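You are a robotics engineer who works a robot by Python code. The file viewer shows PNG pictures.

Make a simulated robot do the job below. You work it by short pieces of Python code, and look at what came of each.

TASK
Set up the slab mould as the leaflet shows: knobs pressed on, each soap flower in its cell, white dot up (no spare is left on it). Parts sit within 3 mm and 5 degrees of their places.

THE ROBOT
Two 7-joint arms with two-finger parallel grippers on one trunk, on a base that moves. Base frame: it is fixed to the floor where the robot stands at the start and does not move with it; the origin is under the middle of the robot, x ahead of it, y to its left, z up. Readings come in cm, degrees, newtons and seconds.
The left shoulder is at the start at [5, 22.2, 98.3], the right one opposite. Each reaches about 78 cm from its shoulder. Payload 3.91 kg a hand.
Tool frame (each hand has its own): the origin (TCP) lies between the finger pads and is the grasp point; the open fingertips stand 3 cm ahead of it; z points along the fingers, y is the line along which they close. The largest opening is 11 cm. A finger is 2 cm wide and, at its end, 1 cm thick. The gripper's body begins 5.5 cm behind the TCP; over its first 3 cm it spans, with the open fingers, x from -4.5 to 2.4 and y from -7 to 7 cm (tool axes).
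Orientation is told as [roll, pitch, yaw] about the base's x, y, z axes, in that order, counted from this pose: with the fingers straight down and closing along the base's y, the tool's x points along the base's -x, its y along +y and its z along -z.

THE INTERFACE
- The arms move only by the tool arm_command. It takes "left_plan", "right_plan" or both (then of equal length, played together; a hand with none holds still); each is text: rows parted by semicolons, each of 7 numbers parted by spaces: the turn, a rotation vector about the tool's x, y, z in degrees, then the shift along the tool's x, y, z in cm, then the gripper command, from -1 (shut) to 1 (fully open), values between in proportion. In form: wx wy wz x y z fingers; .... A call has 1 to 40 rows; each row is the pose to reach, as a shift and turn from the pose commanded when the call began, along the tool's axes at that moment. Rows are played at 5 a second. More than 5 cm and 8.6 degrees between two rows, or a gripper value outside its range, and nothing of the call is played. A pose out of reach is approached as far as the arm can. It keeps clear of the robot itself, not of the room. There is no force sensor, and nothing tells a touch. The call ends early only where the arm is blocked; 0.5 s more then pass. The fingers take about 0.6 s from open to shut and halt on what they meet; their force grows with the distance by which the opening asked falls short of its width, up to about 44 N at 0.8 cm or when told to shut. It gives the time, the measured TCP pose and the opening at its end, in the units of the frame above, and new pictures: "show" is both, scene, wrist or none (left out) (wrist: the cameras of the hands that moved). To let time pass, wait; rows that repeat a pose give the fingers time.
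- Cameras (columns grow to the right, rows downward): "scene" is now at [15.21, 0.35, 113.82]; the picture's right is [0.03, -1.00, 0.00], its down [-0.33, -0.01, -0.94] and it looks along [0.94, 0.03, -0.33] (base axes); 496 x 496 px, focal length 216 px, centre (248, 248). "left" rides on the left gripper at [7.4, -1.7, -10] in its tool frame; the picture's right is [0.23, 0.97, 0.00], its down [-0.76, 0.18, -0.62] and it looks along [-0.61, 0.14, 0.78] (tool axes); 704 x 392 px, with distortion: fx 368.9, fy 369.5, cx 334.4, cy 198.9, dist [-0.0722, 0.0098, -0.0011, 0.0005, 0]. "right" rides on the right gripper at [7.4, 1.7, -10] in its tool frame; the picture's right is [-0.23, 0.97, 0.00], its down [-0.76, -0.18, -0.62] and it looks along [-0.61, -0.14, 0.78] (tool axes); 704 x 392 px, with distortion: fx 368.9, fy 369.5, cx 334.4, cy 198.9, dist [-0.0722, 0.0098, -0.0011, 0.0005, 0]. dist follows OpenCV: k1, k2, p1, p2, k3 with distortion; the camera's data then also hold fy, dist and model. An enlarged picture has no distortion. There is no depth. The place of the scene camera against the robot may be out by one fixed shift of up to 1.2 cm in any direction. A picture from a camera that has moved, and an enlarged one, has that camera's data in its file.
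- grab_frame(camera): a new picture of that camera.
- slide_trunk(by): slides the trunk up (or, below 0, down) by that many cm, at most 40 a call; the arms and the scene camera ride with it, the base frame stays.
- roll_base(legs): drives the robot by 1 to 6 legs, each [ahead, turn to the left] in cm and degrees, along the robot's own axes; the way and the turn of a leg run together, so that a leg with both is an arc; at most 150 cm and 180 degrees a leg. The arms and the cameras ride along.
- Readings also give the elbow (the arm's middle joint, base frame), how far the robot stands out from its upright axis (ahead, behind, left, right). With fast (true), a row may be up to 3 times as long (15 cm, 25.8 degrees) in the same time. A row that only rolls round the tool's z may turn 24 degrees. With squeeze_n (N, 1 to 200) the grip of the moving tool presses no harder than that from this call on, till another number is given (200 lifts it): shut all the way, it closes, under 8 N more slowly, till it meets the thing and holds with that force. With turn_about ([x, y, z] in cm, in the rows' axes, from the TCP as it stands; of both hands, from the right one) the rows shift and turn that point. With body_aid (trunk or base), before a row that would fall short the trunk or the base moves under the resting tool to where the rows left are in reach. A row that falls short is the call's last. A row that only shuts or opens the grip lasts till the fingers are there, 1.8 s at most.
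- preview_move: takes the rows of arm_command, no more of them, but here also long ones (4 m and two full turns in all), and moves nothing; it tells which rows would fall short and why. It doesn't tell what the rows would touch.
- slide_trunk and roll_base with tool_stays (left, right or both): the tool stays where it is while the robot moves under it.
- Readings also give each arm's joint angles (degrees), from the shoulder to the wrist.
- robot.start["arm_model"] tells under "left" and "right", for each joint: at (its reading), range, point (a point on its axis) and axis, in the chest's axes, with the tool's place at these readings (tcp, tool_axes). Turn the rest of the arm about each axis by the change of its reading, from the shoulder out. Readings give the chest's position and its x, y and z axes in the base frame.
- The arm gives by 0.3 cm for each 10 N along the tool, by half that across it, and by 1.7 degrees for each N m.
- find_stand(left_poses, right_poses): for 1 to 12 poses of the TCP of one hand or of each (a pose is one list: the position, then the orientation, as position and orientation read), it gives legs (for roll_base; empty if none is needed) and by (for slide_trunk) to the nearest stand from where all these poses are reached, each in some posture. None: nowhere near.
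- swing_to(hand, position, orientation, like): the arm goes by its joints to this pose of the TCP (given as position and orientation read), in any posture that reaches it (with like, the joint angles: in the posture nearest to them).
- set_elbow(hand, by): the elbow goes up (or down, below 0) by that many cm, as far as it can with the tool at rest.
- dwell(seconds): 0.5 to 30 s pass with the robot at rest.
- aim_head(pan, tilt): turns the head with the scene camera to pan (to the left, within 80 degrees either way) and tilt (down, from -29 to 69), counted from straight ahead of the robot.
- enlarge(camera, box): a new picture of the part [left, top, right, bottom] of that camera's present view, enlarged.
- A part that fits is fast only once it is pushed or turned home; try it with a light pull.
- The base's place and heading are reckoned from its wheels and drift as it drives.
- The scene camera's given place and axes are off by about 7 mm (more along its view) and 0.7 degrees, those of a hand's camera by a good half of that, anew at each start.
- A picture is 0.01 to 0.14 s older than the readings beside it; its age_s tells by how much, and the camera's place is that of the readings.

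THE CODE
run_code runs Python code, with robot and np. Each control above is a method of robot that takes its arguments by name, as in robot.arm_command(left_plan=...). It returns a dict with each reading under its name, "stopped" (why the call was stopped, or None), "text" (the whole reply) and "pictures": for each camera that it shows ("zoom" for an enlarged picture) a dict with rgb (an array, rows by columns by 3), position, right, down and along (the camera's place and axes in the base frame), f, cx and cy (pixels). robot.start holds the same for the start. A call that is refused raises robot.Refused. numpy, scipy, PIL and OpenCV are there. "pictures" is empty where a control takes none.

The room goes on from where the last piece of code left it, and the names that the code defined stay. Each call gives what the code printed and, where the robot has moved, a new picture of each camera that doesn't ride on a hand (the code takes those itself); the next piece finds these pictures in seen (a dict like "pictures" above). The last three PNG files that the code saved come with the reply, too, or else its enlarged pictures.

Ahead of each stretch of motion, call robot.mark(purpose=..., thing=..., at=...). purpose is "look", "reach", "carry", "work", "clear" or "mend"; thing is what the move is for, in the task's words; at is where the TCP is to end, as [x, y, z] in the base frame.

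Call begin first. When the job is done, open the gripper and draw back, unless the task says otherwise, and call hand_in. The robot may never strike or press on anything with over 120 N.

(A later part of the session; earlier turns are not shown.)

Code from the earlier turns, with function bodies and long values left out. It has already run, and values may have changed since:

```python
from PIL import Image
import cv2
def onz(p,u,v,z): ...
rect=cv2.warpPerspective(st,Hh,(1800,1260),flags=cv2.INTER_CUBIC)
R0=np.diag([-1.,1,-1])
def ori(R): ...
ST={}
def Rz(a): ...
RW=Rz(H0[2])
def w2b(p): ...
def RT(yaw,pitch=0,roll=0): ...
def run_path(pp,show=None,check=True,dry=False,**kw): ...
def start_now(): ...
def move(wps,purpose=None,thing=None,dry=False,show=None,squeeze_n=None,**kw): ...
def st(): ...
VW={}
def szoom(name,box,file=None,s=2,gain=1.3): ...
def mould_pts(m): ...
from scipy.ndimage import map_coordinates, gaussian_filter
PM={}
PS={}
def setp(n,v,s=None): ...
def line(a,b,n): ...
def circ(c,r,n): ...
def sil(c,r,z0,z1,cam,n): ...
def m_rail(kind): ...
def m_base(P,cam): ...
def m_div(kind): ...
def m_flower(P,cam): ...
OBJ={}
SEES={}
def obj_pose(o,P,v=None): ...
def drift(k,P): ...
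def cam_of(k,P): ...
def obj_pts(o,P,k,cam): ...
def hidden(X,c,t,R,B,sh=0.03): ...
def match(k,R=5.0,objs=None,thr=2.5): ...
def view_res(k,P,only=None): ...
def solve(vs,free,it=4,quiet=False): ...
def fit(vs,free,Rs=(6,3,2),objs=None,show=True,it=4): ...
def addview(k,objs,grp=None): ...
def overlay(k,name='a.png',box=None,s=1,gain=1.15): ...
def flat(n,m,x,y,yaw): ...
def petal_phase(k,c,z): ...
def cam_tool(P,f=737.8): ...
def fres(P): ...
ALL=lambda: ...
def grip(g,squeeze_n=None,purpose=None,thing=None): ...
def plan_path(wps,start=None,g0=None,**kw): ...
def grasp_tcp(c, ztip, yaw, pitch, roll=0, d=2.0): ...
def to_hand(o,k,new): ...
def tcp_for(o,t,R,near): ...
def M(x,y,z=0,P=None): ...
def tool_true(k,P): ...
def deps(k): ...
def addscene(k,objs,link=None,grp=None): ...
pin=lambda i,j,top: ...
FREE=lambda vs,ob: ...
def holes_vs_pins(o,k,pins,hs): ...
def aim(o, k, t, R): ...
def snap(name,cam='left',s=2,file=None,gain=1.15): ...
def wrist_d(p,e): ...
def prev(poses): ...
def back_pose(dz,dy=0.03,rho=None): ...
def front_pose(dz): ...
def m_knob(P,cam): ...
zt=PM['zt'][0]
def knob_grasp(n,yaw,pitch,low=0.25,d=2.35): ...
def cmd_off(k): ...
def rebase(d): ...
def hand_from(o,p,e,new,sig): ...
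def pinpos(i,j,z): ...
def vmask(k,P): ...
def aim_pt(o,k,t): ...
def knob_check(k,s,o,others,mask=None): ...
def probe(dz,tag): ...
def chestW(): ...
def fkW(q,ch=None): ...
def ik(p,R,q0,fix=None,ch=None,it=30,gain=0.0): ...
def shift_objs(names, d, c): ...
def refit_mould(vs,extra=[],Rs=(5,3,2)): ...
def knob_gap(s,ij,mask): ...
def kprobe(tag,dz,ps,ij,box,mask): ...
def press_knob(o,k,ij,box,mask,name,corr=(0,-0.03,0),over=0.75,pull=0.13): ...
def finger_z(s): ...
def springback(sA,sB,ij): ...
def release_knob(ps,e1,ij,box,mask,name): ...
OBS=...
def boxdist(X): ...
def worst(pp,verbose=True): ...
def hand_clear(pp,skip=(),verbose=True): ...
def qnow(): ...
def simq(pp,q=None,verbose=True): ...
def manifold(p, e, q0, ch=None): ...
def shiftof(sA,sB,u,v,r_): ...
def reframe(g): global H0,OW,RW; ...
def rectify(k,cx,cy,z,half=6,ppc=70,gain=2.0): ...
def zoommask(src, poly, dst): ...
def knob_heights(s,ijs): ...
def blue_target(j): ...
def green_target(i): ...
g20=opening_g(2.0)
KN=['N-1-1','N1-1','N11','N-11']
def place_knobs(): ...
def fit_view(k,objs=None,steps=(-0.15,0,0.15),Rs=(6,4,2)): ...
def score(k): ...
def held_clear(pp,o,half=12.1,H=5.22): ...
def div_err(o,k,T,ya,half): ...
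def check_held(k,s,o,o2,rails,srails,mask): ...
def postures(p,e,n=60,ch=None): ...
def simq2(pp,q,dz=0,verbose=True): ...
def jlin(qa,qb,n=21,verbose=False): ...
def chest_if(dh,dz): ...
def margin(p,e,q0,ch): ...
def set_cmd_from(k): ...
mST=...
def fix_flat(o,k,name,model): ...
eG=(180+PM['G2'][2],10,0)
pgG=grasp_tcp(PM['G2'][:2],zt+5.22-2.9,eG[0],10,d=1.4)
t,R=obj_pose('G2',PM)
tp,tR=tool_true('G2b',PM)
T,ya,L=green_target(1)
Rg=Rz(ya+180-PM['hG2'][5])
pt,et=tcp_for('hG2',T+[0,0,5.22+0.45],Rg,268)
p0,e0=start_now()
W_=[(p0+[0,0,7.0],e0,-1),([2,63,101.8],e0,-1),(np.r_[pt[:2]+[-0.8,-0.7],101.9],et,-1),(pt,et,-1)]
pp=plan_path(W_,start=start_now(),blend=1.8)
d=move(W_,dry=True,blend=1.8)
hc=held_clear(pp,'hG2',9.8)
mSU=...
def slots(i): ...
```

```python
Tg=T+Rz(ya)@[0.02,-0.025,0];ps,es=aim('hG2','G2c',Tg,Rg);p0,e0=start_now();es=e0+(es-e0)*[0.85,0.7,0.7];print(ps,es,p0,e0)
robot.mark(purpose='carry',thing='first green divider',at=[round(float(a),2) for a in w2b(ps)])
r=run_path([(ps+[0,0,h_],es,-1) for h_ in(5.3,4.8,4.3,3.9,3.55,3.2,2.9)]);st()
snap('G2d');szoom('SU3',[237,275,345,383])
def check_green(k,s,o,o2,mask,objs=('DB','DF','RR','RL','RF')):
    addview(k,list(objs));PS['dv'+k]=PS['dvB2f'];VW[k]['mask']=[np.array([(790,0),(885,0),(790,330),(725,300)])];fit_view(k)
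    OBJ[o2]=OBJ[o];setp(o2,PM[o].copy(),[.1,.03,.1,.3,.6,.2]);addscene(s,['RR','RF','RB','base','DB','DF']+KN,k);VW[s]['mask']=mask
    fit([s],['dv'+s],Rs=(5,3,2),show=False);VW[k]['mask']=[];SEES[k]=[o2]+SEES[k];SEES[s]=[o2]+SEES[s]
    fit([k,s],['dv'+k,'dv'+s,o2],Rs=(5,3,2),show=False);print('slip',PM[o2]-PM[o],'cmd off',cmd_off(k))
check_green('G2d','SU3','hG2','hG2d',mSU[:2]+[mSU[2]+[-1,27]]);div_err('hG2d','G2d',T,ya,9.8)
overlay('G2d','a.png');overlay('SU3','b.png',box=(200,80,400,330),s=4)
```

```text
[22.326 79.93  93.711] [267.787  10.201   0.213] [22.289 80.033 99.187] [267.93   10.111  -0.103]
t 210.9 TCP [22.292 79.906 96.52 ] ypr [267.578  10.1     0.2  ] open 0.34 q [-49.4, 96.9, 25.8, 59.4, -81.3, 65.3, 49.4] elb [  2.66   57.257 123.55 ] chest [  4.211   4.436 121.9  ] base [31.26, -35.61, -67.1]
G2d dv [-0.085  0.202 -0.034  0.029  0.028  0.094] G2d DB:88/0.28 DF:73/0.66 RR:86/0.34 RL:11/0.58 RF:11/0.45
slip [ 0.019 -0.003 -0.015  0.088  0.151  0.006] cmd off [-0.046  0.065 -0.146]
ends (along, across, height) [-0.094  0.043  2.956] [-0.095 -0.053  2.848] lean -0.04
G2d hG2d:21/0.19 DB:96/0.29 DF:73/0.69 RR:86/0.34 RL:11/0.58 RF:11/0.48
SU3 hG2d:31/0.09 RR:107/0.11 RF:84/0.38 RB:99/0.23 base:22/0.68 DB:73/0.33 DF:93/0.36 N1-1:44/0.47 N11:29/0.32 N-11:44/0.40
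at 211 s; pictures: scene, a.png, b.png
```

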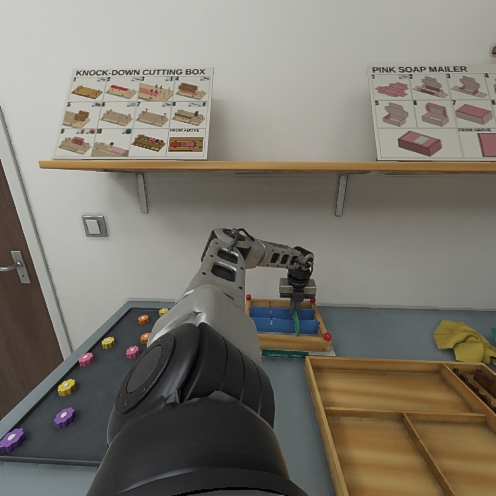

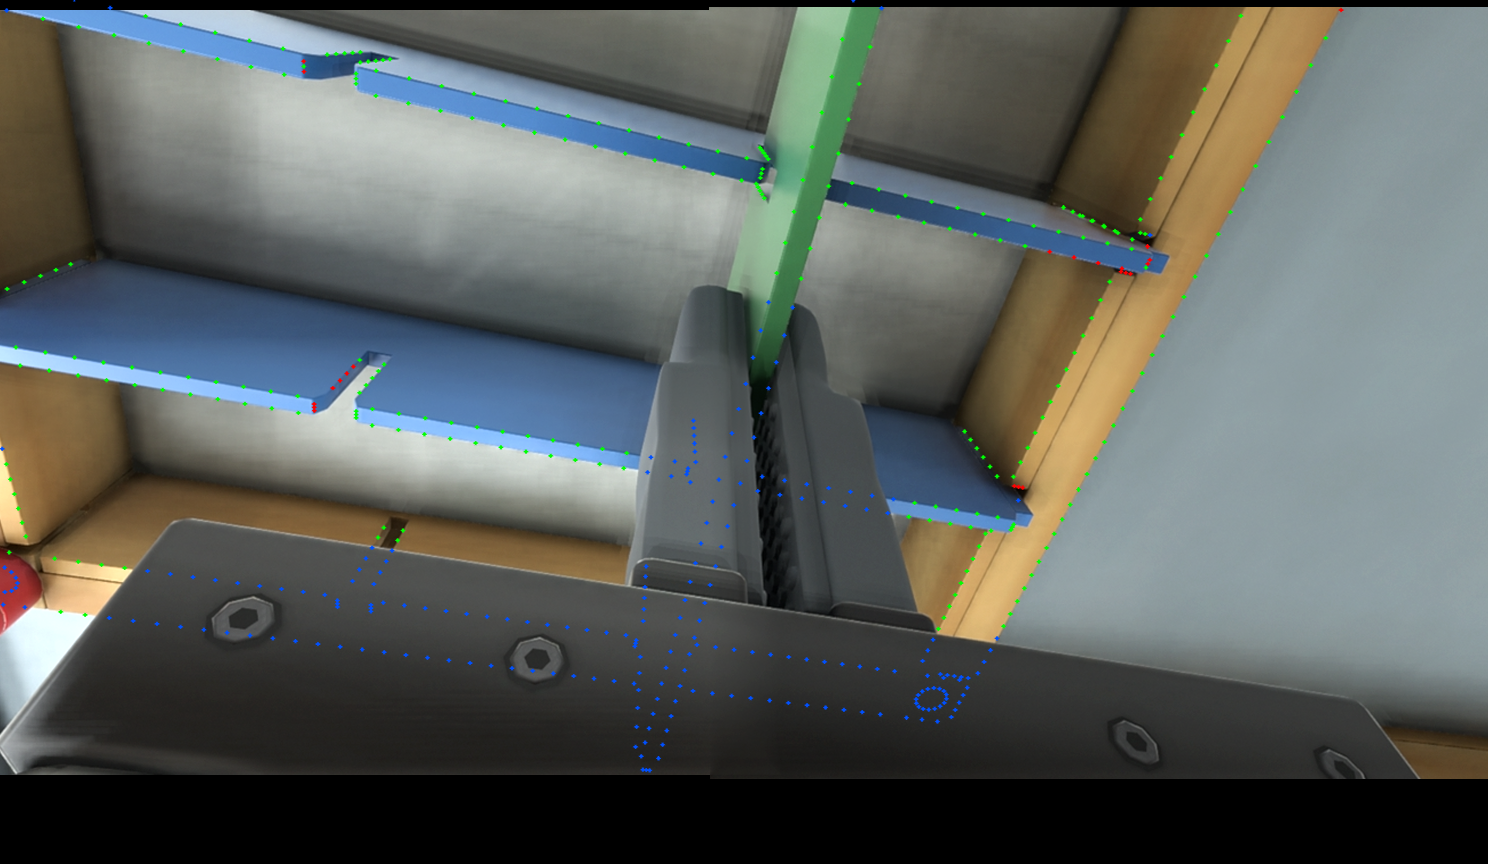

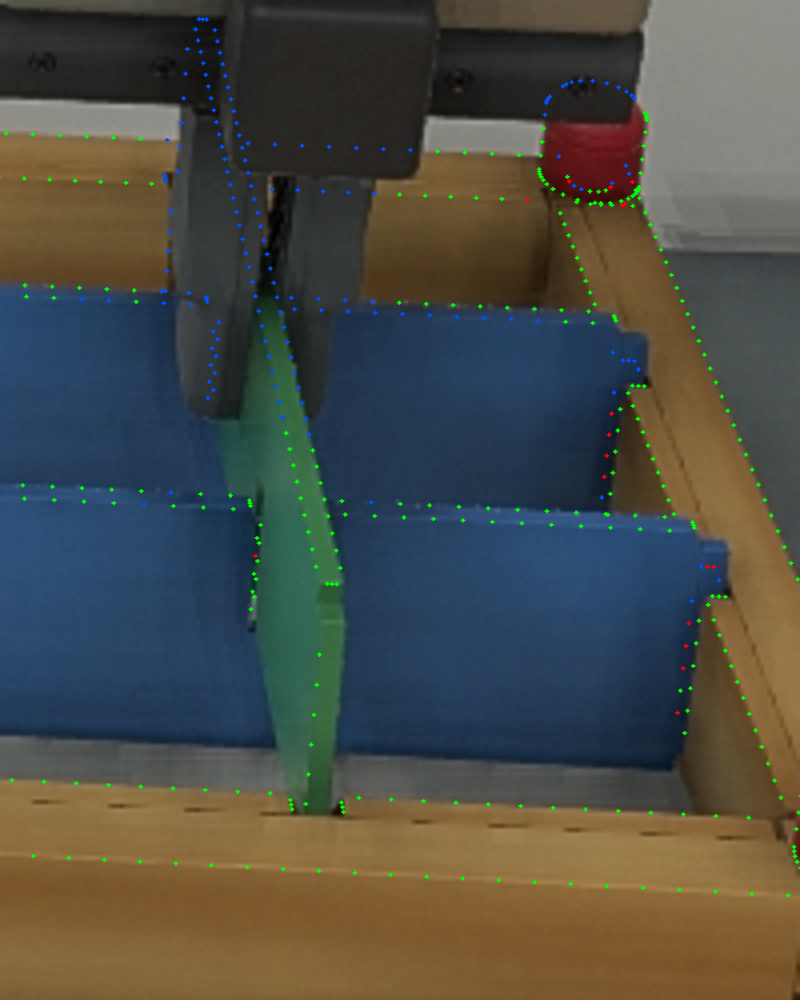

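```python
Tg=T+Rz(ya)@[0.0,-0.025,0];ps,es=aim('hG2d','G2d',Tg,Rg);p0,e0=start_now();es=e0+(es-e0)*[0.6,0.6,0.5];print(ps,es,p0,e0)
r=run_path([(ps+[0,0,h_],es,-1) for h_ in(2.75,2.5,2.2,1.8,1.2,0.65,0.25,0.0,-0.15)]);st()
snap('G2e');szoom('SU4',[237,275,345,383])
check_green('G2e','SU4','hG2d','hG2e',mSU[:2]+[mSU[2]+[-2,58],mSU[2]+[-2,0]],objs=('DB','DF','RR'));div_err('hG2e','G2e',T,ya,9.8)
overlay('G2e','a.png');overlay('SU4','b.png',s=2)
```

```text
[22.346 79.994 93.707] [267.959  10.391   0.231] [22.326 79.93  96.611] [267.787  10.201   0.213]
t 213.1 TCP [22.44  79.939 93.52 ] ypr [268.078  10.2     0.3  ] open 0.34 q [-52.7, 102.8, 14.4, 57.3, -68.1, 55.9, 47.5] elb [  4.624  57.092 124.54 ] chest [  4.066   4.371 121.61 ] base [31.26, -35.61, -67.1]
G2e dv [-0.056  0.228  0.069  0.035  0.049  0.151] G2e DB:80/0.28 DF:65/0.51 RR:73/0.71
slip [ 0.014  0.001  0.003 -0.068 -0.161 -0.042] cmd off [ 0.004  0.053 -0.014]
ends (along, across, height) [-0.035 -0.093 -0.023] [-0.035 -0.053 -0.012] lean 0.04
G2e hG2e:17/0.27 DB:93/0.32 DF:66/0.55 RR:72/0.68
SU4 hG2e:27/0.07 RR:95/0.11 RF:81/0.35 RB:47/0.19 base:15/0.45 DB:71/0.28 DF:74/0.35 N1-1:44/0.52
at 213 s; pictures: scene, a.png, b.png
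```

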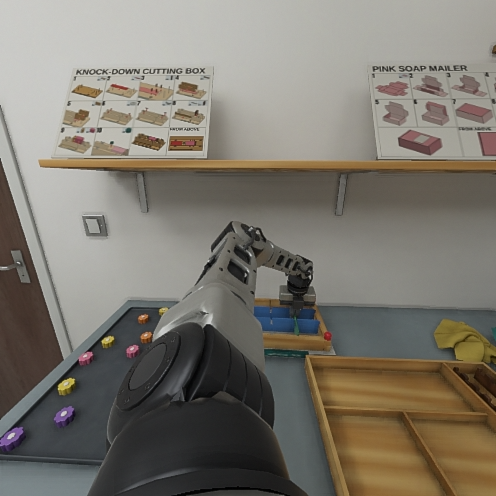

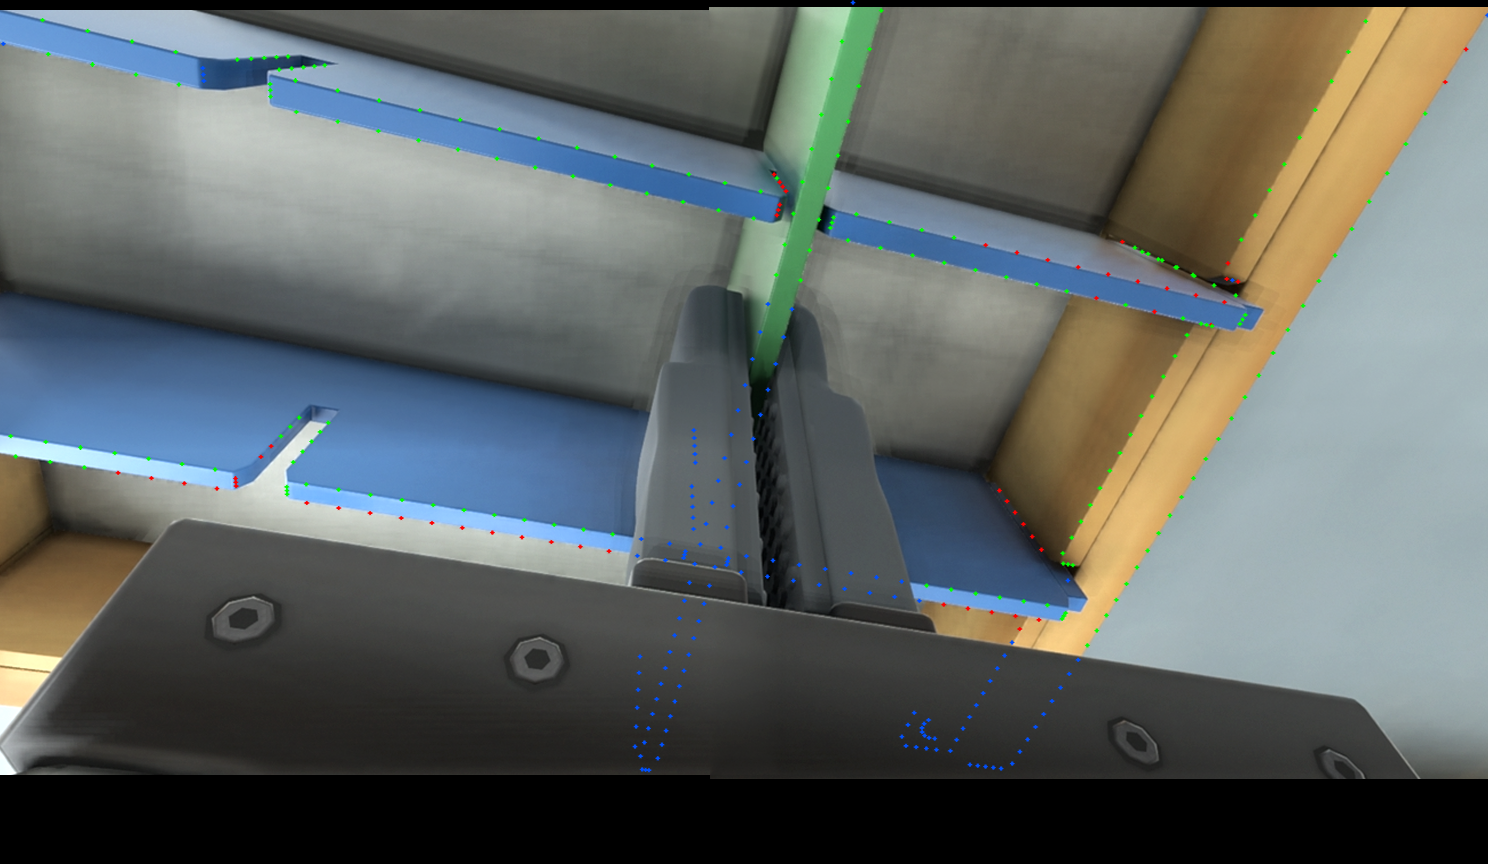

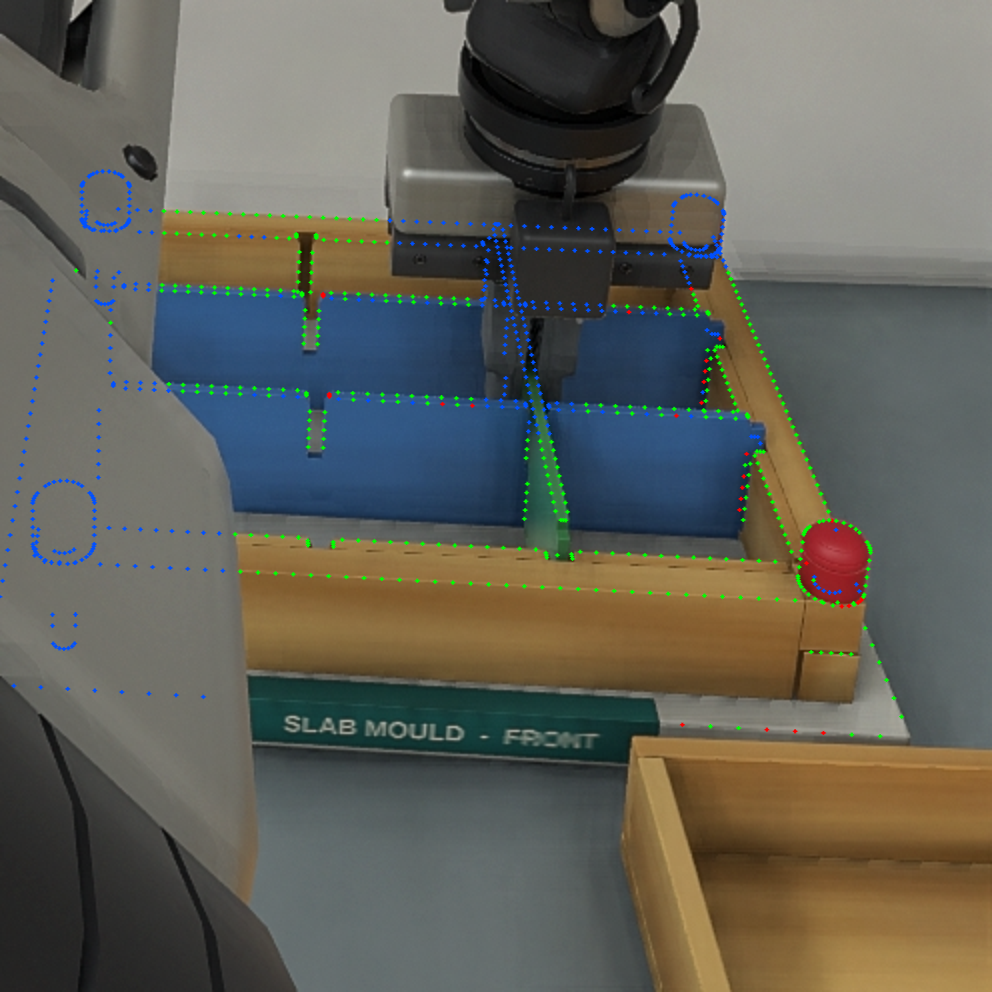

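```python
fix_flat('hG2e','G2e','DR','G');OBS.pop('G2')
r=grip(g20,purpose='clear',thing='first green divider');st()
p0,e0=start_now();eG=(180+PM['G1'][2],10,0);pgG=grasp_tcp(PM['G1'][:2],zt+5.22-2.9,eG[0],10,d=1.4)
W_=[(p0+[0,0,6],e0,g20),([-3,63,99.8],eG,g20),(pgG+[0,0,4.5],eG,g20)];pp=plan_path(W_,start=start_now(),blend=2)
o=simq(pp);worst(pp);hand_clear(pp);d=move(W_+[(pgG,eG,g20),(pgG+[0,0,7],eG,g20)],dry=True,blend=2);print(d)
```

```text
DR [22.361 80.257 88.066]
t 214.0 TCP [22.299 79.946 93.41 ] ypr [268.078  10.4     0.1  ] open 2.03 q [-52.9, 102.7, 14.5, 57.5, -68.2, 55.5, 47.6] elb [  4.734  56.868 124.36 ] chest [  4.07    4.391 121.62 ] base [31.26, -35.61, -67.1]
[22.3 80.  95.8] [-45. 101.  12.  59. -73.  60.  48.] elb [  3.7  56.8 124.7] 0.0
[21.6 79.5 99.3] [-21.  94.   6.  63. -88.  72.  51.] elb [  0.6  56.7 123.2] 0.01
[18.3 77.3 99.6] [ 26. 102. -48.  75. -82.  66.  54.] elb [ -2.8  55.7 126.4] 0.0
[15.  75.1 99.6] [ 26. 111. -57.  85. -75.  57.  55.] elb [ -4.7  54.2 130.4] 0.0
[11.6 72.8 99.7] [ 28. 119. -66.  94. -72.  51.  55.] elb [ -6.5  52.5 133.2] 0.01
[ 8.3 70.6 99.7] [ 30. 125. -73. 101. -71.  46.  55.] elb [ -8.2  50.6 135.3] 0.0
[ 5.  68.4 99.7] [ 32. 131. -79. 107. -71.  41.  53.] elb [ -9.8  48.5 137. ] 0.0
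[ 1.7 66.1 99.8] [ 34. 136. -85. 112. -71.  38.  51.] elb [-11.4  46.4 138.3] 0.0
[-1.6 63.9 99.8] [ 37. 141. -92. 117. -72.  35.  48.] elb [-12.9  44.  139.3] 0.0
[-5.  61.7 99.2] [ 39. 146. -99. 120. -73.  31.  44.] elb [-14.3  41.9 139.7] 0.0
[-8.2 59.6 98.3] [  29.  146. -106.  122.  -57.   17.   27.] elb [-11.1  42.4 142.2] 0.0
[-11.5  57.5  97.4] [  28.  147. -114.  122.  -44.   12.    9.] elb [-11.3  42.1 142.3] 0.0
[-14.   55.9  96.7] [  29.  147. -120.  122.  -28.    9.  -11.] elb [-11.9  41.7 142.1] 0.0
[-15.3  55.1  96.3] [  30.  147. -124.  122.  -17.    8.  -25.] elb [-12.2  41.6 141.9] 0.02
worst elbow clearance (5.9, 'G1', 7, array([-12.5,  43.1, 102.8]))
hand body clearance (6.0, 'mould', 0)
(16, 'every row is in reach')
at 214 s; pictures: scene
```

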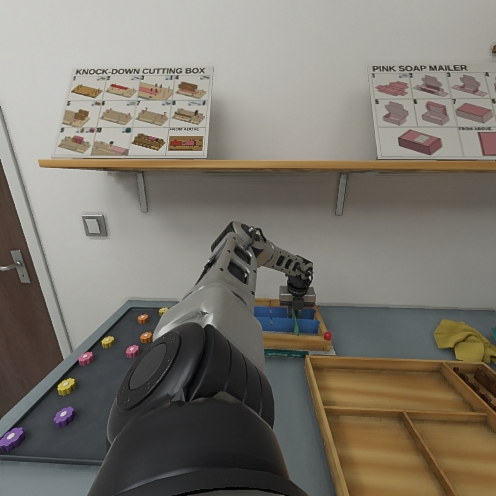

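```python
probe_a=[([-15.2,42.7,93],(250,0,0),g20)]
for lift,mid in((6,99.8),(7.5,101),(8.5,101.5),(10,102.5)):
    W_=[(p0+[0,0,lift],e0,g20),([-3,63,mid],eG,g20),(pgG+[0,0,4.5],eG,g20)];pp=plan_path(W_,start=start_now(),blend=2)
    ppf=plan_path(W_,start=start_now(),blend=2,vmax=1.0);o=simq(ppf,verbose=False)
    print(lift,o[-1][0].round(),move(W_+probe_a,dry=True,blend=2))
```

```text
6 [ -53.    3.   96.  122. -122.  105.   12.] (17, 'every row is in reach')
7.5 [ -53.    3.   97.  122. -122.  105.   12.] (17, 'every row is in reach')
8.5 [  30.  147. -124.  122.  -17.    8.  -25.] (18, 'every row is in reach')
10 [  30.  147. -124.  122.  -17.    8.  -25.] (18, 'every row is in reach')
at 214 s; pictures: scene
```

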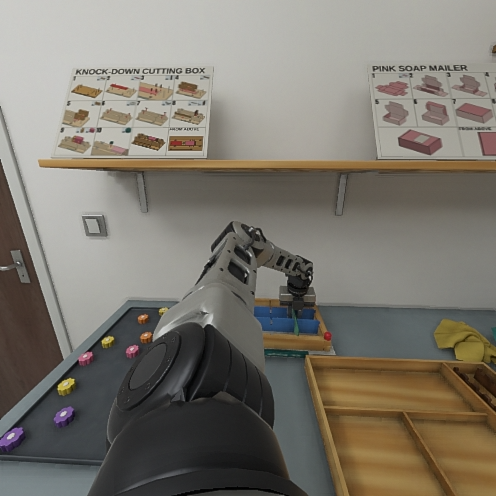

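```python
probe_c=[([-15.2,55,112],(270,0,0),g20)]
for lift,mid in((5.5,99.3),(6,99.8),(7.5,101),(8.5,101.5),(10,102.5)):
    W_=[(p0+[0,0,lift],e0,g20),([-3,63,mid],eG,g20),(pgG+[0,0,4.5],eG,g20)]
    print(lift,move(W_+probe_c,dry=True,blend=2)[1][:150])
```

```text
5.5 every row is in reach
6 every row is in reach
7.5 every row is in reach
8.5 every row is in reach
10 every row is in reach
at 214 s; pictures: scene
```

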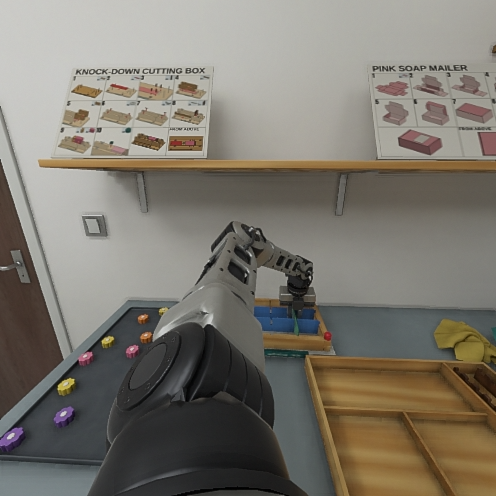

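```python
im=Image.fromarray(rect);A_=im.crop((1280,880,1680,1230)).resize((1200,1050),Image.BICUBIC);A_.save('a.png')
B_=Image.new('RGB',(1500,1000));
for i,bx in enumerate([(1020,420,1350,505),(1470,420,1800,505),(130,828,460,915)]): B_.paste(im.crop(bx).resize((1320,340),Image.BICUBIC),(0,333*i))
B_.save('b.png')
Image.open('leaf.png').save('c.png')
```

```text
at 214 s; pictures: a.png, b.png, c.png
```

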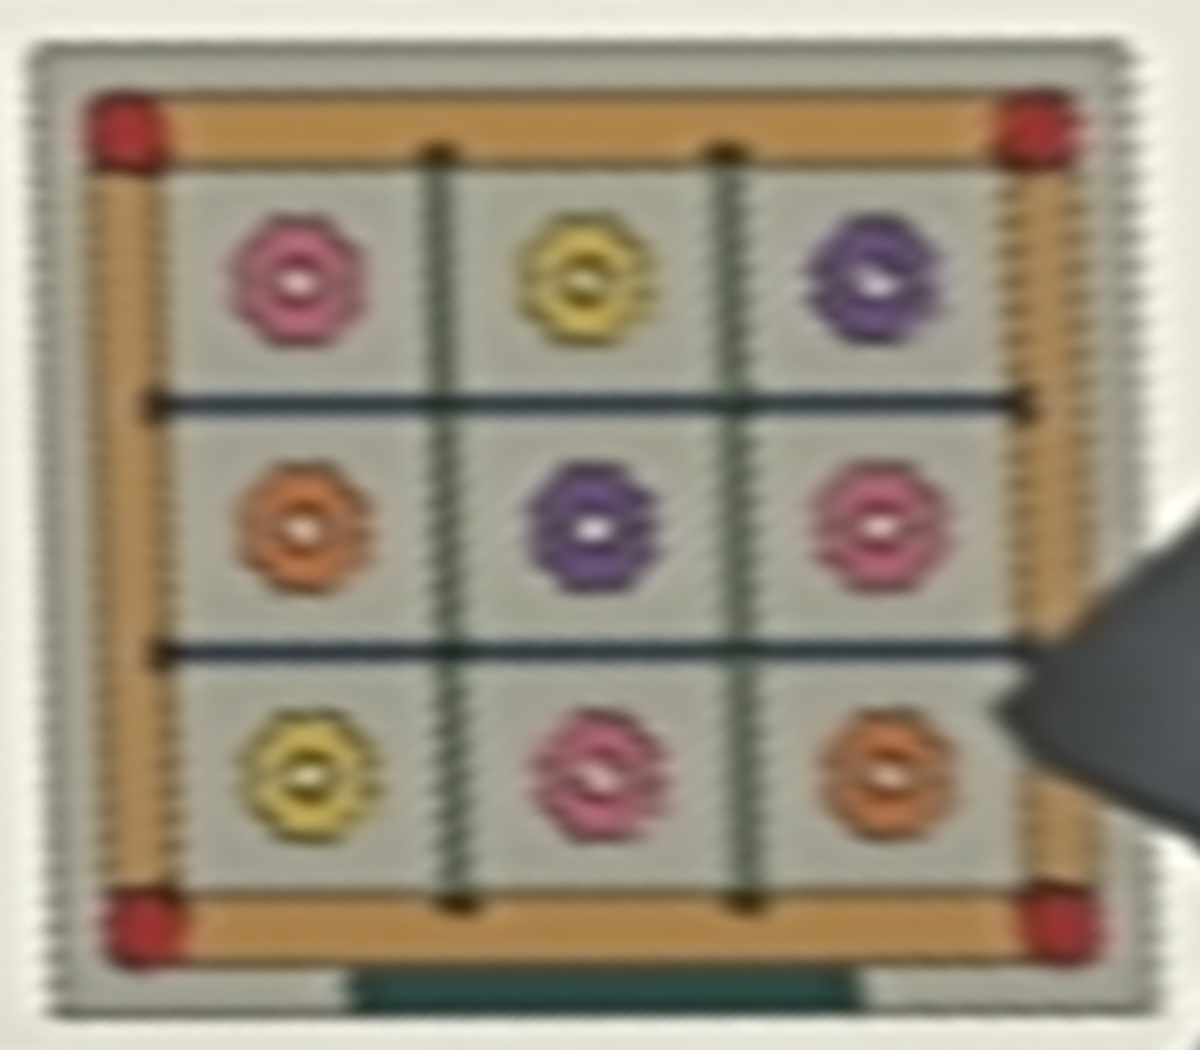

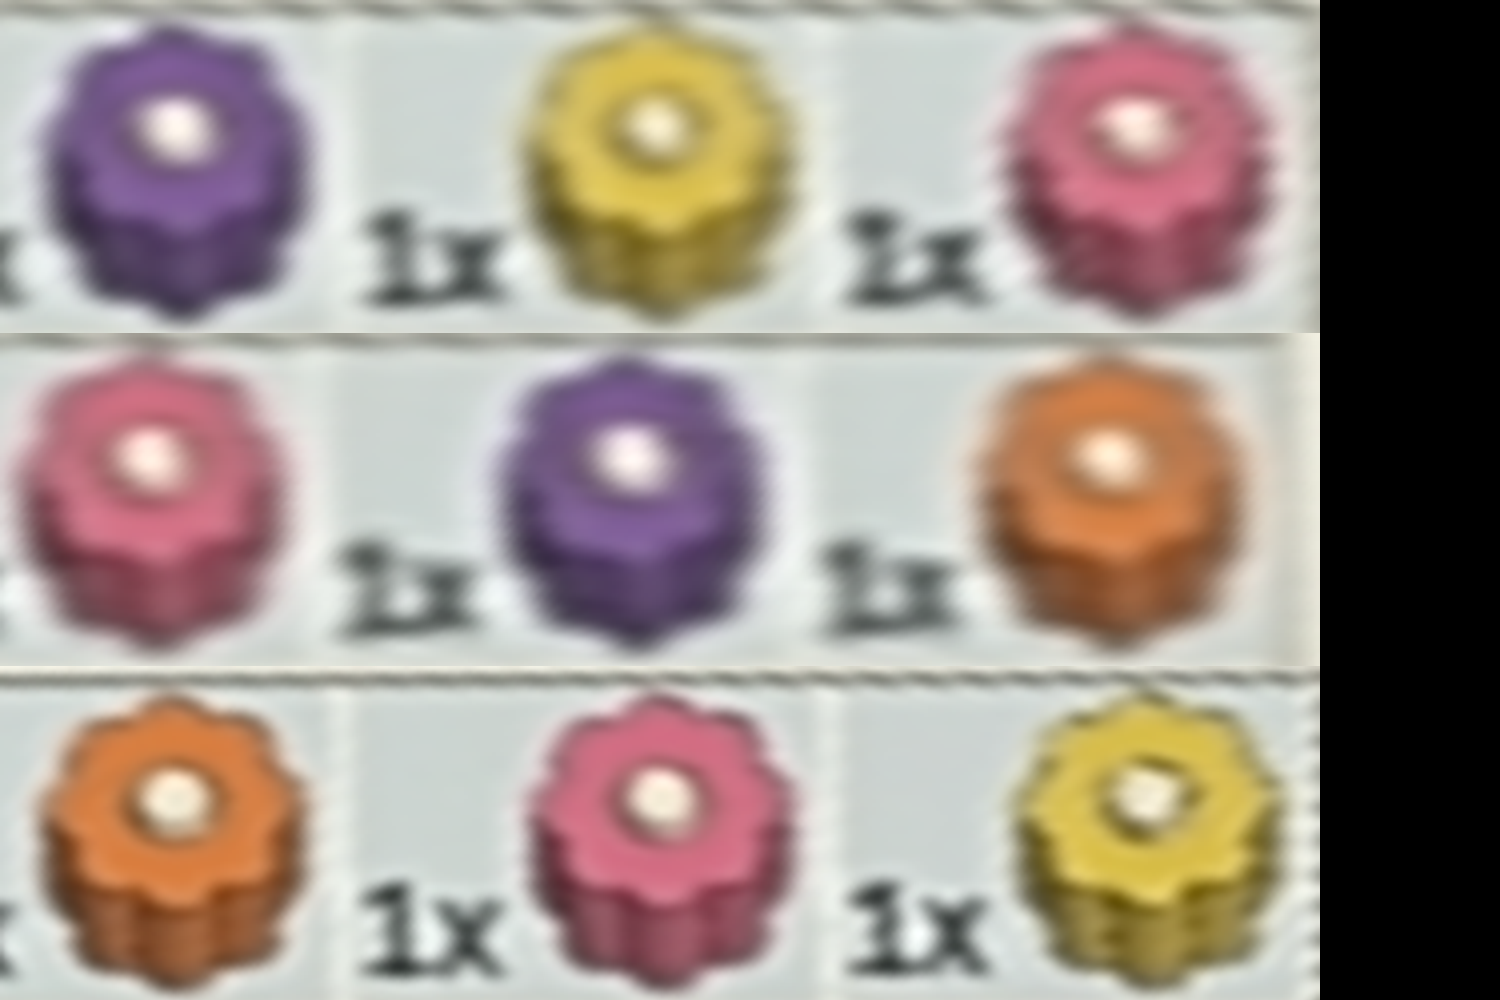

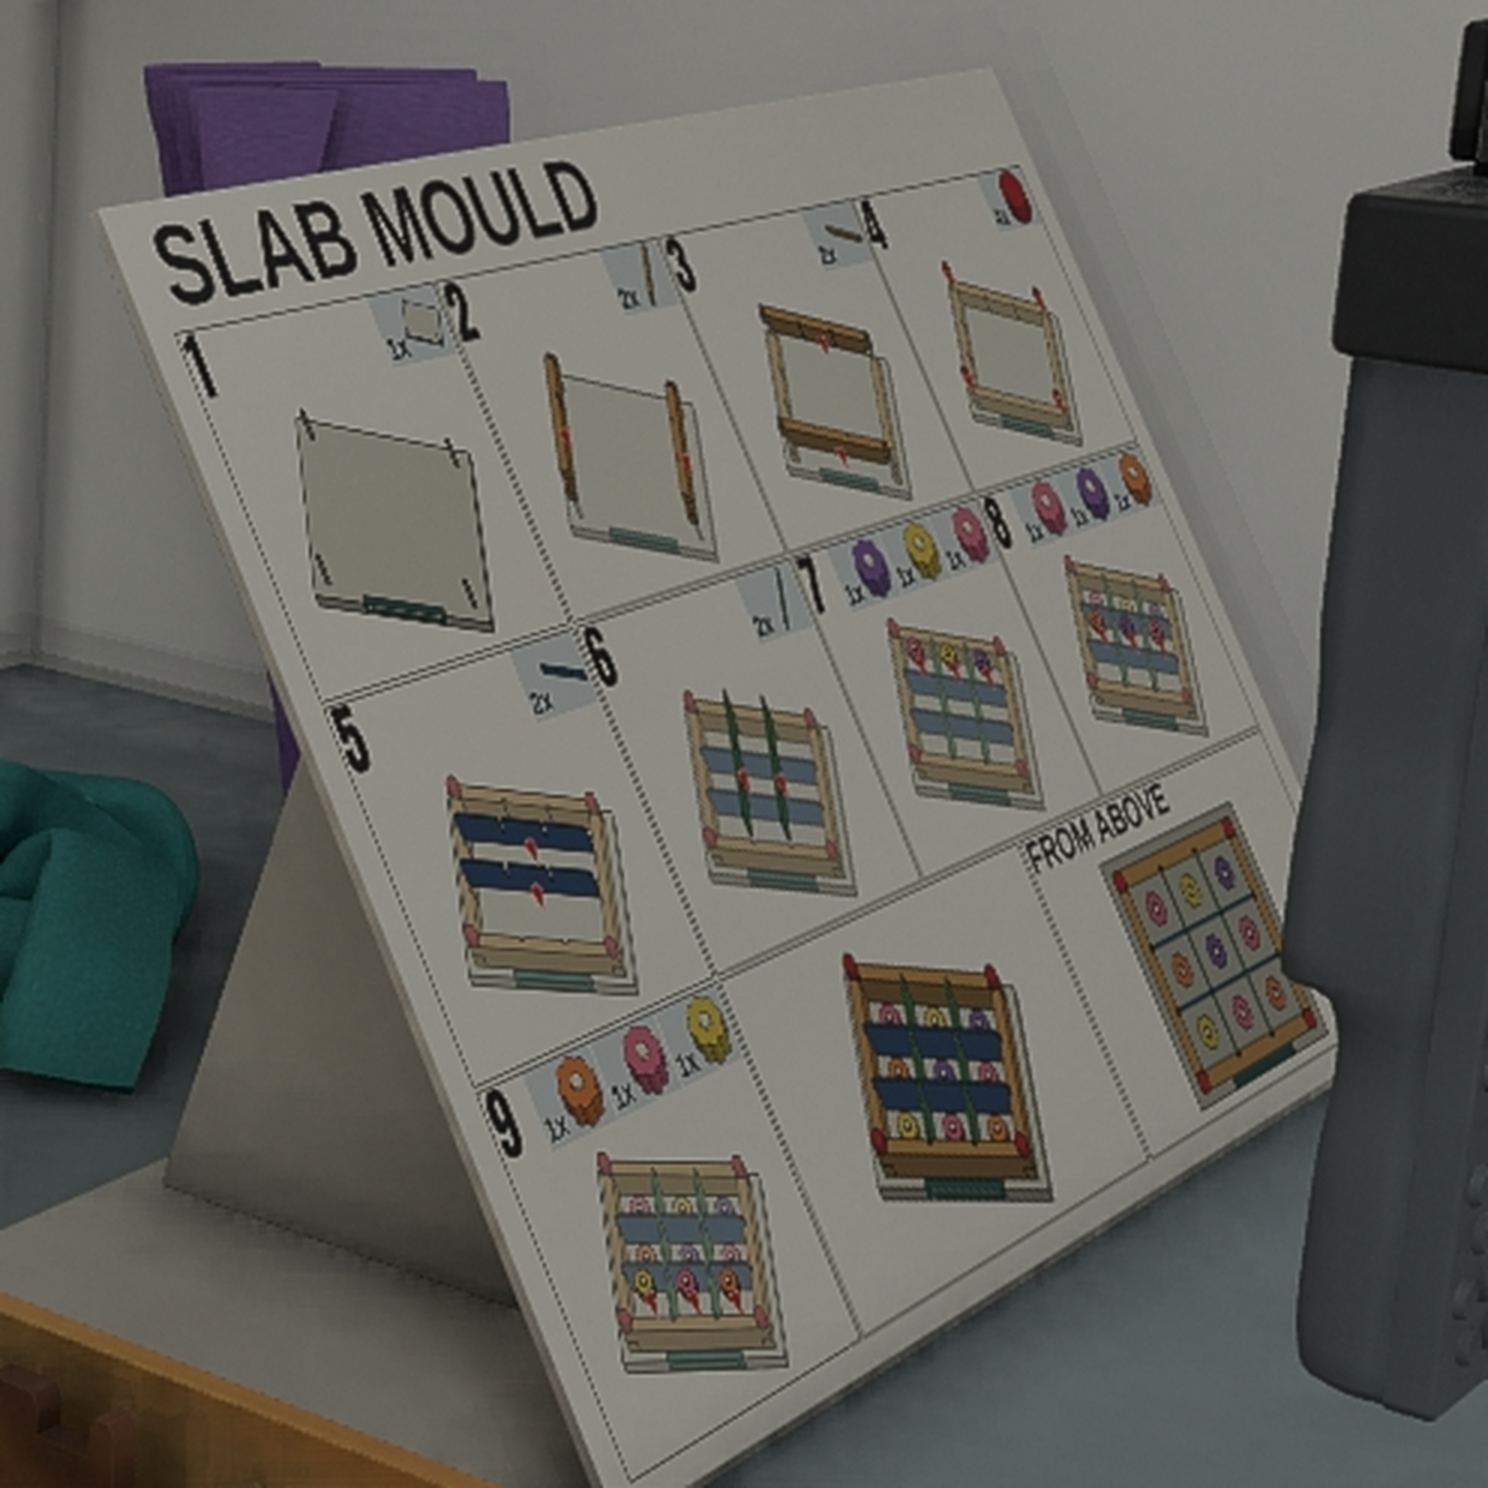

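```python
# 8-fold harmonic of the flowers' outlines in the top view (affine from the four knobs)
K_=np.array([[128,130],[1036,128],[144,930],[1060,925]])/3+[1280,880];Mk=np.array([[-12.536,10.29],[12.536,10.29],[-12.536,-10.29],[12.536,-10.29]])
Hm=cv2.getPerspectiveTransform(Mk.astype(np.float32),K_.astype(np.float32));a=np.radians(np.arange(0,360,2.));tot=0;gray=rect.astype(float)
def samp(X):
    q=cv2.perspectiveTransform(X.reshape(1,-1,2).astype(np.float32),Hm)[0]-0.5;return np.stack([map_coordinates(gray[...,i],[q[:,1],q[:,0]],order=1) for i in range(3)],1)
for j in(1,0,-1):
    for i in(-1,0,1):
        c=np.array([7.9*i,6.4*j]);G_=np.stack(np.meshgrid(np.arange(-2.4,2.41,.05),np.arange(-2.4,2.41,.05)),-1).reshape(-1,2);v=samp(G_+c);sat=v.max(1)-v.min(1);w=sat>0.5*np.percentile(sat,95);c2=c+G_[w].mean(0)
        bg=np.median(samp(c2+2.3*np.c_[np.cos(a),np.sin(a)]),0);d=sum(np.linalg.norm(samp(c2+r_*np.c_[np.cos(a),np.sin(a)])-bg,axis=1) for r_ in(1.7,1.8,1.9));h8=np.mean(d*np.exp(8j*a));tot+=h8
        print(i,j,(c2-c).round(2),round(np.degrees(np.angle(h8))/8,1),round(abs(h8),1))
print('mean phase',np.degrees(np.angle(tot))/8)
# purple3 from the earlier zoom
flat('purple3','F',-17.8,82.5,0);c=cam_of('SL2',PM);q=onz(c,539/2,293/2,zt+1.95);PM['purple3'][:]=[q[0],q[1],petal_phase('SL2',q,zt+1.78)];SEES['SL2']=SEES['SL2'][:2]+['purple3'];fit(['SL2'],['purple3'],Rs=(4,3,2))
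PLAN=[('pink1',-1,1,357,13),('yellow2',0,1,310,15),('purple3',1,1,292,21),('orange1',-1,0,314,10),('purple2',0,0,335,10),('pink2',1,0,298,10),('yellow1',-1,-1,352,10),('pink3',0,-1,267,10),('orange2',1,-1,309,10)]
def fyaw(n,near): y=PM[n][2]+22.5;return y+45*np.round((near-y)/45)
for n,i,j,yw,pit in PLAN:
    yw=fyaw(n,yw);pg=grasp_tcp(PM[n][:2],zt+0.35+np.sin(np.radians(pit)),yw,pit,d=2.3);pc=grasp_tcp(M(7.9*i,6.4*j,0)[:2],PM['zb'][0]+0.35+np.sin(np.radians(pit)),268,pit,d=2.3)
    mc=margin(pg,(yw,pit,0),np.array([40,135,-100,90,-50,40,50.]),None);ma=margin(pg,(yw,pit,0),np.array([-50,20,100,90,-125,100,50.]),None)
    print(n,round(yw,1),'d',round(wrist_d(pg,(yw,pit,0)),1),round(wrist_d(pc,(268,pit,0)),1),'up',round(mc[0]),mc[1].round(),'low',round(ma[0]),ma[1].round())
```

```text
-1 1 [-0.03 -0.05] 22.4 20.7
0 1 [ 0.   -0.06] -22.0 15.3
1 1 [-0.05  0.14] 20.8 9.8
-1 0 [-0.01 -0.04] -22.5 19.8
0 0 [-0.03 -0.03] -21.3 25.4
1 0 [ 0.03 -0.08] -21.5 18.0
-1 -1 [ 0.03 -0.02] -21.9 15.7
0 -1 [-0.01 -0.02] -21.6 18.6
1 -1 [ 0.04 -0.04] -21.2 18.8
mean phase -21.952373889964544
purple3 [-17.732  82.569 -16.285] +- [0.029 0.039 2.21 ]
pink1 357.3 d 55.2 56.6 up 7 [  84.  140. -138.   48.  121.  -52. -115.] low 12 [ -54.   31.  110.   48. -150.   87.   56.]
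yellow2 309.5 d 56.5 57.2 up -7 [  47.  125. -147.   73. -164.  -17.  165.] low 14 [ -52.   38.  114.   39. -147.   78.    6.]
purple3 276.2 d 54.1 57.5 up 45 [ -21.   98. -102.   54.   62.   38.  -50.] low 25 [ -41.   45.   87.   54. -137.   74.    1.]
orange1 314.8 d 53.3 51.4 up 17 [  79.  130. -130.   57.  -60.   48.   40.] low 18 [ -45.   37.   99.   57. -146.   90.   30.]
purple2 335.0 d 40.7 52.7 up -101 [ -66.  147.  147.  144.  164.  115. -172.] low 16 [ -49.   -7.  107.  100. -136.   97.   43.]
pink2 297.8 d 49.3 55.1 up 10 [  65.  135. -137.   73.  -40.   32.   12.] low 20 [ -44.   24.  104.   73. -143.   95.   11.]
yellow1 352.4 d 49.0 45.2 up 0 [  67.  147. -147.   74.  -43.   34.   56.] low 16 [ -48.   13.  114.   74. -148.   98.   50.]
pink3 267.4 d 30.2 46.7 up 18 [  15.  126. -121.  126.  119.   18. -151.] low 17 [ -49.   -5.   85.  126. -131.   97.   12.]
orange2 309.4 d 47.6 49.4 up 36 [-30. 111. -91.  79.  52.  33. -16.] low 20 [ -43.   33.   84.   79. -140.   95.   46.]
at 214 s; pictures: none, as the robot has not moved
```

```python
p0,e0=start_now()
for name,mids in dict(A=[([22,79,98.3],e0),([16,68,99],e0),([-3,60,99],eG)],B=[([22.2,79.7,97.6],e0),([14,74,98.5],(268,20,0)),([-3,63,99],(270,15,0))],C=[([22.3,80,97.6],e0),([12,76,98.5],e0),([-3,64,98.8],eG)],D=[([22.3,80,99],(268,0,0)),([12,74,100],(268,0,0)),([-3,63,99],eG)],E=[([22.3,79.5,99],(268,18,0)),([14,72,101],(268,25,0)),([-3,62,100],(270,18,0))]).items():
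    W_=[(p,e,g20) for p,e in mids]+[(pgG+[0,0,4.5],eG,g20)]
    print(name,move(W_+probe_c,dry=True,blend=1.5)[1][:150])
er,mf=manifold(p0+[0,0,6],e0,qnow())
for q,E in mf[::4]:print(q.round(),E.round(1))
```

```text
A every row is in reach
B every row is in reach
C every row is in reach
D every row is in reach
E every row is in reach
[-62.  93.  52.  60. -91.  75.  50.] [  1.4  56.9 122.1]
[-47.  95.  34.  60. -89.  73.  50.] [  1.6  56.9 122.8]
[-34.  98.  15.  60. -83.  70.  50.] [  2.   56.8 124.3]
[-30. 104.  -1.  60. -70.  63.  48.] [  3.4  56.5 127.1]
[-33. 113. -13.  60. -53.  55.  43.] [  5.8  55.8 129.9]
[-38. 120. -22.  60. -35.  50.  36.] [  8.7  54.9 131.7]
[-44. 127. -30.  60. -16.  47.  27.] [ 11.7  53.8 132.7]
[-50. 132. -37.  60.   2.  46.  17.] [ 14.7  52.8 132.8]
[-56. 138. -45.  60.  21.  47.   7.] [ 17.6  51.7 132.1]
[-63. 142. -53.  60.  40.  51.  -1.] [ 20.4  50.6 130.7]
at 214 s; pictures: scene
```

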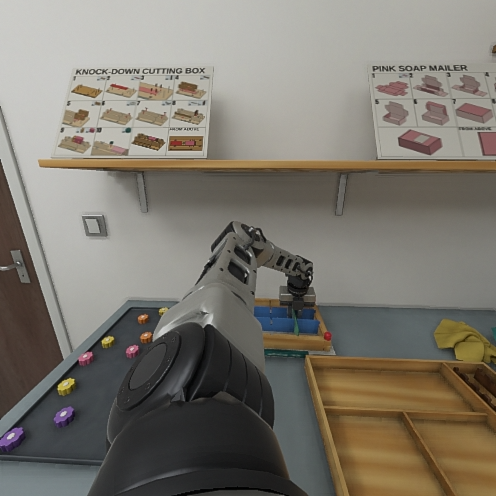

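```python
pL=p0+[0,0,6.5];qL,_=ik(pL,RT(*e0),qnow());print(qL.round())
pS=pgG+[0,0,6];qS,er=ik(pS,RT(*eG),np.array([-55,5,97,122,-120,107,12.]));print(qS.round(),er)
print(jlin(qL,qS,verbose=True))
print(ori(RW@RT(*eG)),ST['left_orientation'],ori(RW@RT(*e0)))
```

```text
[-30.  99.  10.  60. -81.  69.  49.]
[ -54.    4.   98.  122. -120.  107.   14.] 0.01341856679271856
[[ 22.3  80.  100.1  88.3  97.1 124.9  10.4]
 [ 22.2  75.7  95.8  85.6  92.8 120.9   4.2]
 [ 21.5  72.1  93.2  83.4  90.2 117.1   7.8]
 [ 20.1  69.4  91.9  81.6  89.  113.6  12.8]
 [ 17.7  67.6  91.5  80.1  88.6 110.6  16.5]
 [ 14.3  66.3  91.6  78.7  88.8 108.   18.6]
 [  9.8  65.3  92.1  77.1  89.2 106.1  18.9]
 [  4.3  64.1  92.8  74.9  90.  104.7  17.5]
 [ -2.   62.2  93.9  72.   91.  104.   14.6]
 [ -8.7  59.2  95.5  68.3  92.6 104.   11.1]
 [-15.3  55.1  97.8  63.3  94.9 104.6  10. ]]
{'dev': np.float64(11.2), 'ymax': np.float64(88.3), 'zmin': np.float64(88.6), 'elbmin': np.float64(103.9), 'tilt': np.float64(19.0)}
[   0.      10.    -169.588] [0.1, 10.4, -171.3] [   0.231   10.391 -171.419]
at 214 s; pictures: none, as the robot has not moved
```

```python
r=move([(p0+[0,0,6.0],e0,g20)],'clear','first green divider',vmax=3);st()
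W_=[([16,75.5,99.8],e0,g20),([-3,63,99.8],eG,g20),(pgG+[0,0,4.5],eG,g20)]
o=simq(plan_path(W_,start=start_now(),blend=2))
print(move(W_+probe_c,dry=True,blend=2)[1][:250])
snap('G2f',file='a.png')
```

```text
t 215.2 TCP [22.301 79.955 99.33 ] ypr [268.078  10.3     0.1  ] open 2.03 q [-29.3, 99.0, 7.5, 61.1, -80.0, 67.9, 49.9] elb [  2.243  56.603 124.92 ] chest [  4.082   4.399 121.62 ] base [31.26, -35.61, -67.1]
[20.6 78.7 99.6] [ -0.  99. -21.  68. -81.  67.  52.] elb [ -0.2  56.4 125.6] 0.0
[17.5 76.6 99.7] [  9. 110. -43.  78. -70.  56.  53.] elb [ -1.7  55.  130.5] 0.0
[14.3 74.4 99.8] [ 14. 117. -55.  88. -66.  49.  53.] elb [ -3.2  53.5 133.6] 0.0
[11.  72.2 99.8] [ 17. 123. -64.  96. -64.  44.  52.] elb [ -4.7  51.8 135.8] 0.0
[ 7.8 70.1 99.8] [ 21. 128. -71. 102. -63.  39.  51.] elb [ -6.2  50.1 137.6] 0.0
[ 4.5 67.9 99.8] [ 23. 133. -78. 108. -63.  35.  49.] elb [ -7.6  48.3 139.1] 0.0
[ 1.2 65.8 99.8] [ 26. 137. -85. 113. -64.  31.  46.] elb [ -9.1  46.4 140.2] 0.0
[-2.  63.6 99.8] [ 29. 142. -92. 117. -64.  28.  43.] elb [-10.6  44.4 141. ] 0.0
[-5.3 61.5 99.2] [ 32. 145. -99. 120. -66.  25.  39.] elb [-12.   42.7 141.2] 0.0
[-8.5 59.5 98.3] [  26.  146. -106.  122.  -50.   15.   21.] elb [-10.1  42.8 142.5] 0.0
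[-11.6  57.4  97.4] [  27.  146. -114.  122.  -37.   11.    2.] elb [-10.8  42.4 142.4] 0.0
[-14.   55.9  96.7] [  29.  147. -120.  122.  -25.    9.  -14.] elb [-11.7  41.8 142.1] 0.01
[-15.3  55.1  96.3] [  30.  147. -124.  122.  -16.    8.  -25.] elb [-12.2  41.6 141.9] 0.0
every row is in reach
at 215 s; pictures: scene, a.png
```

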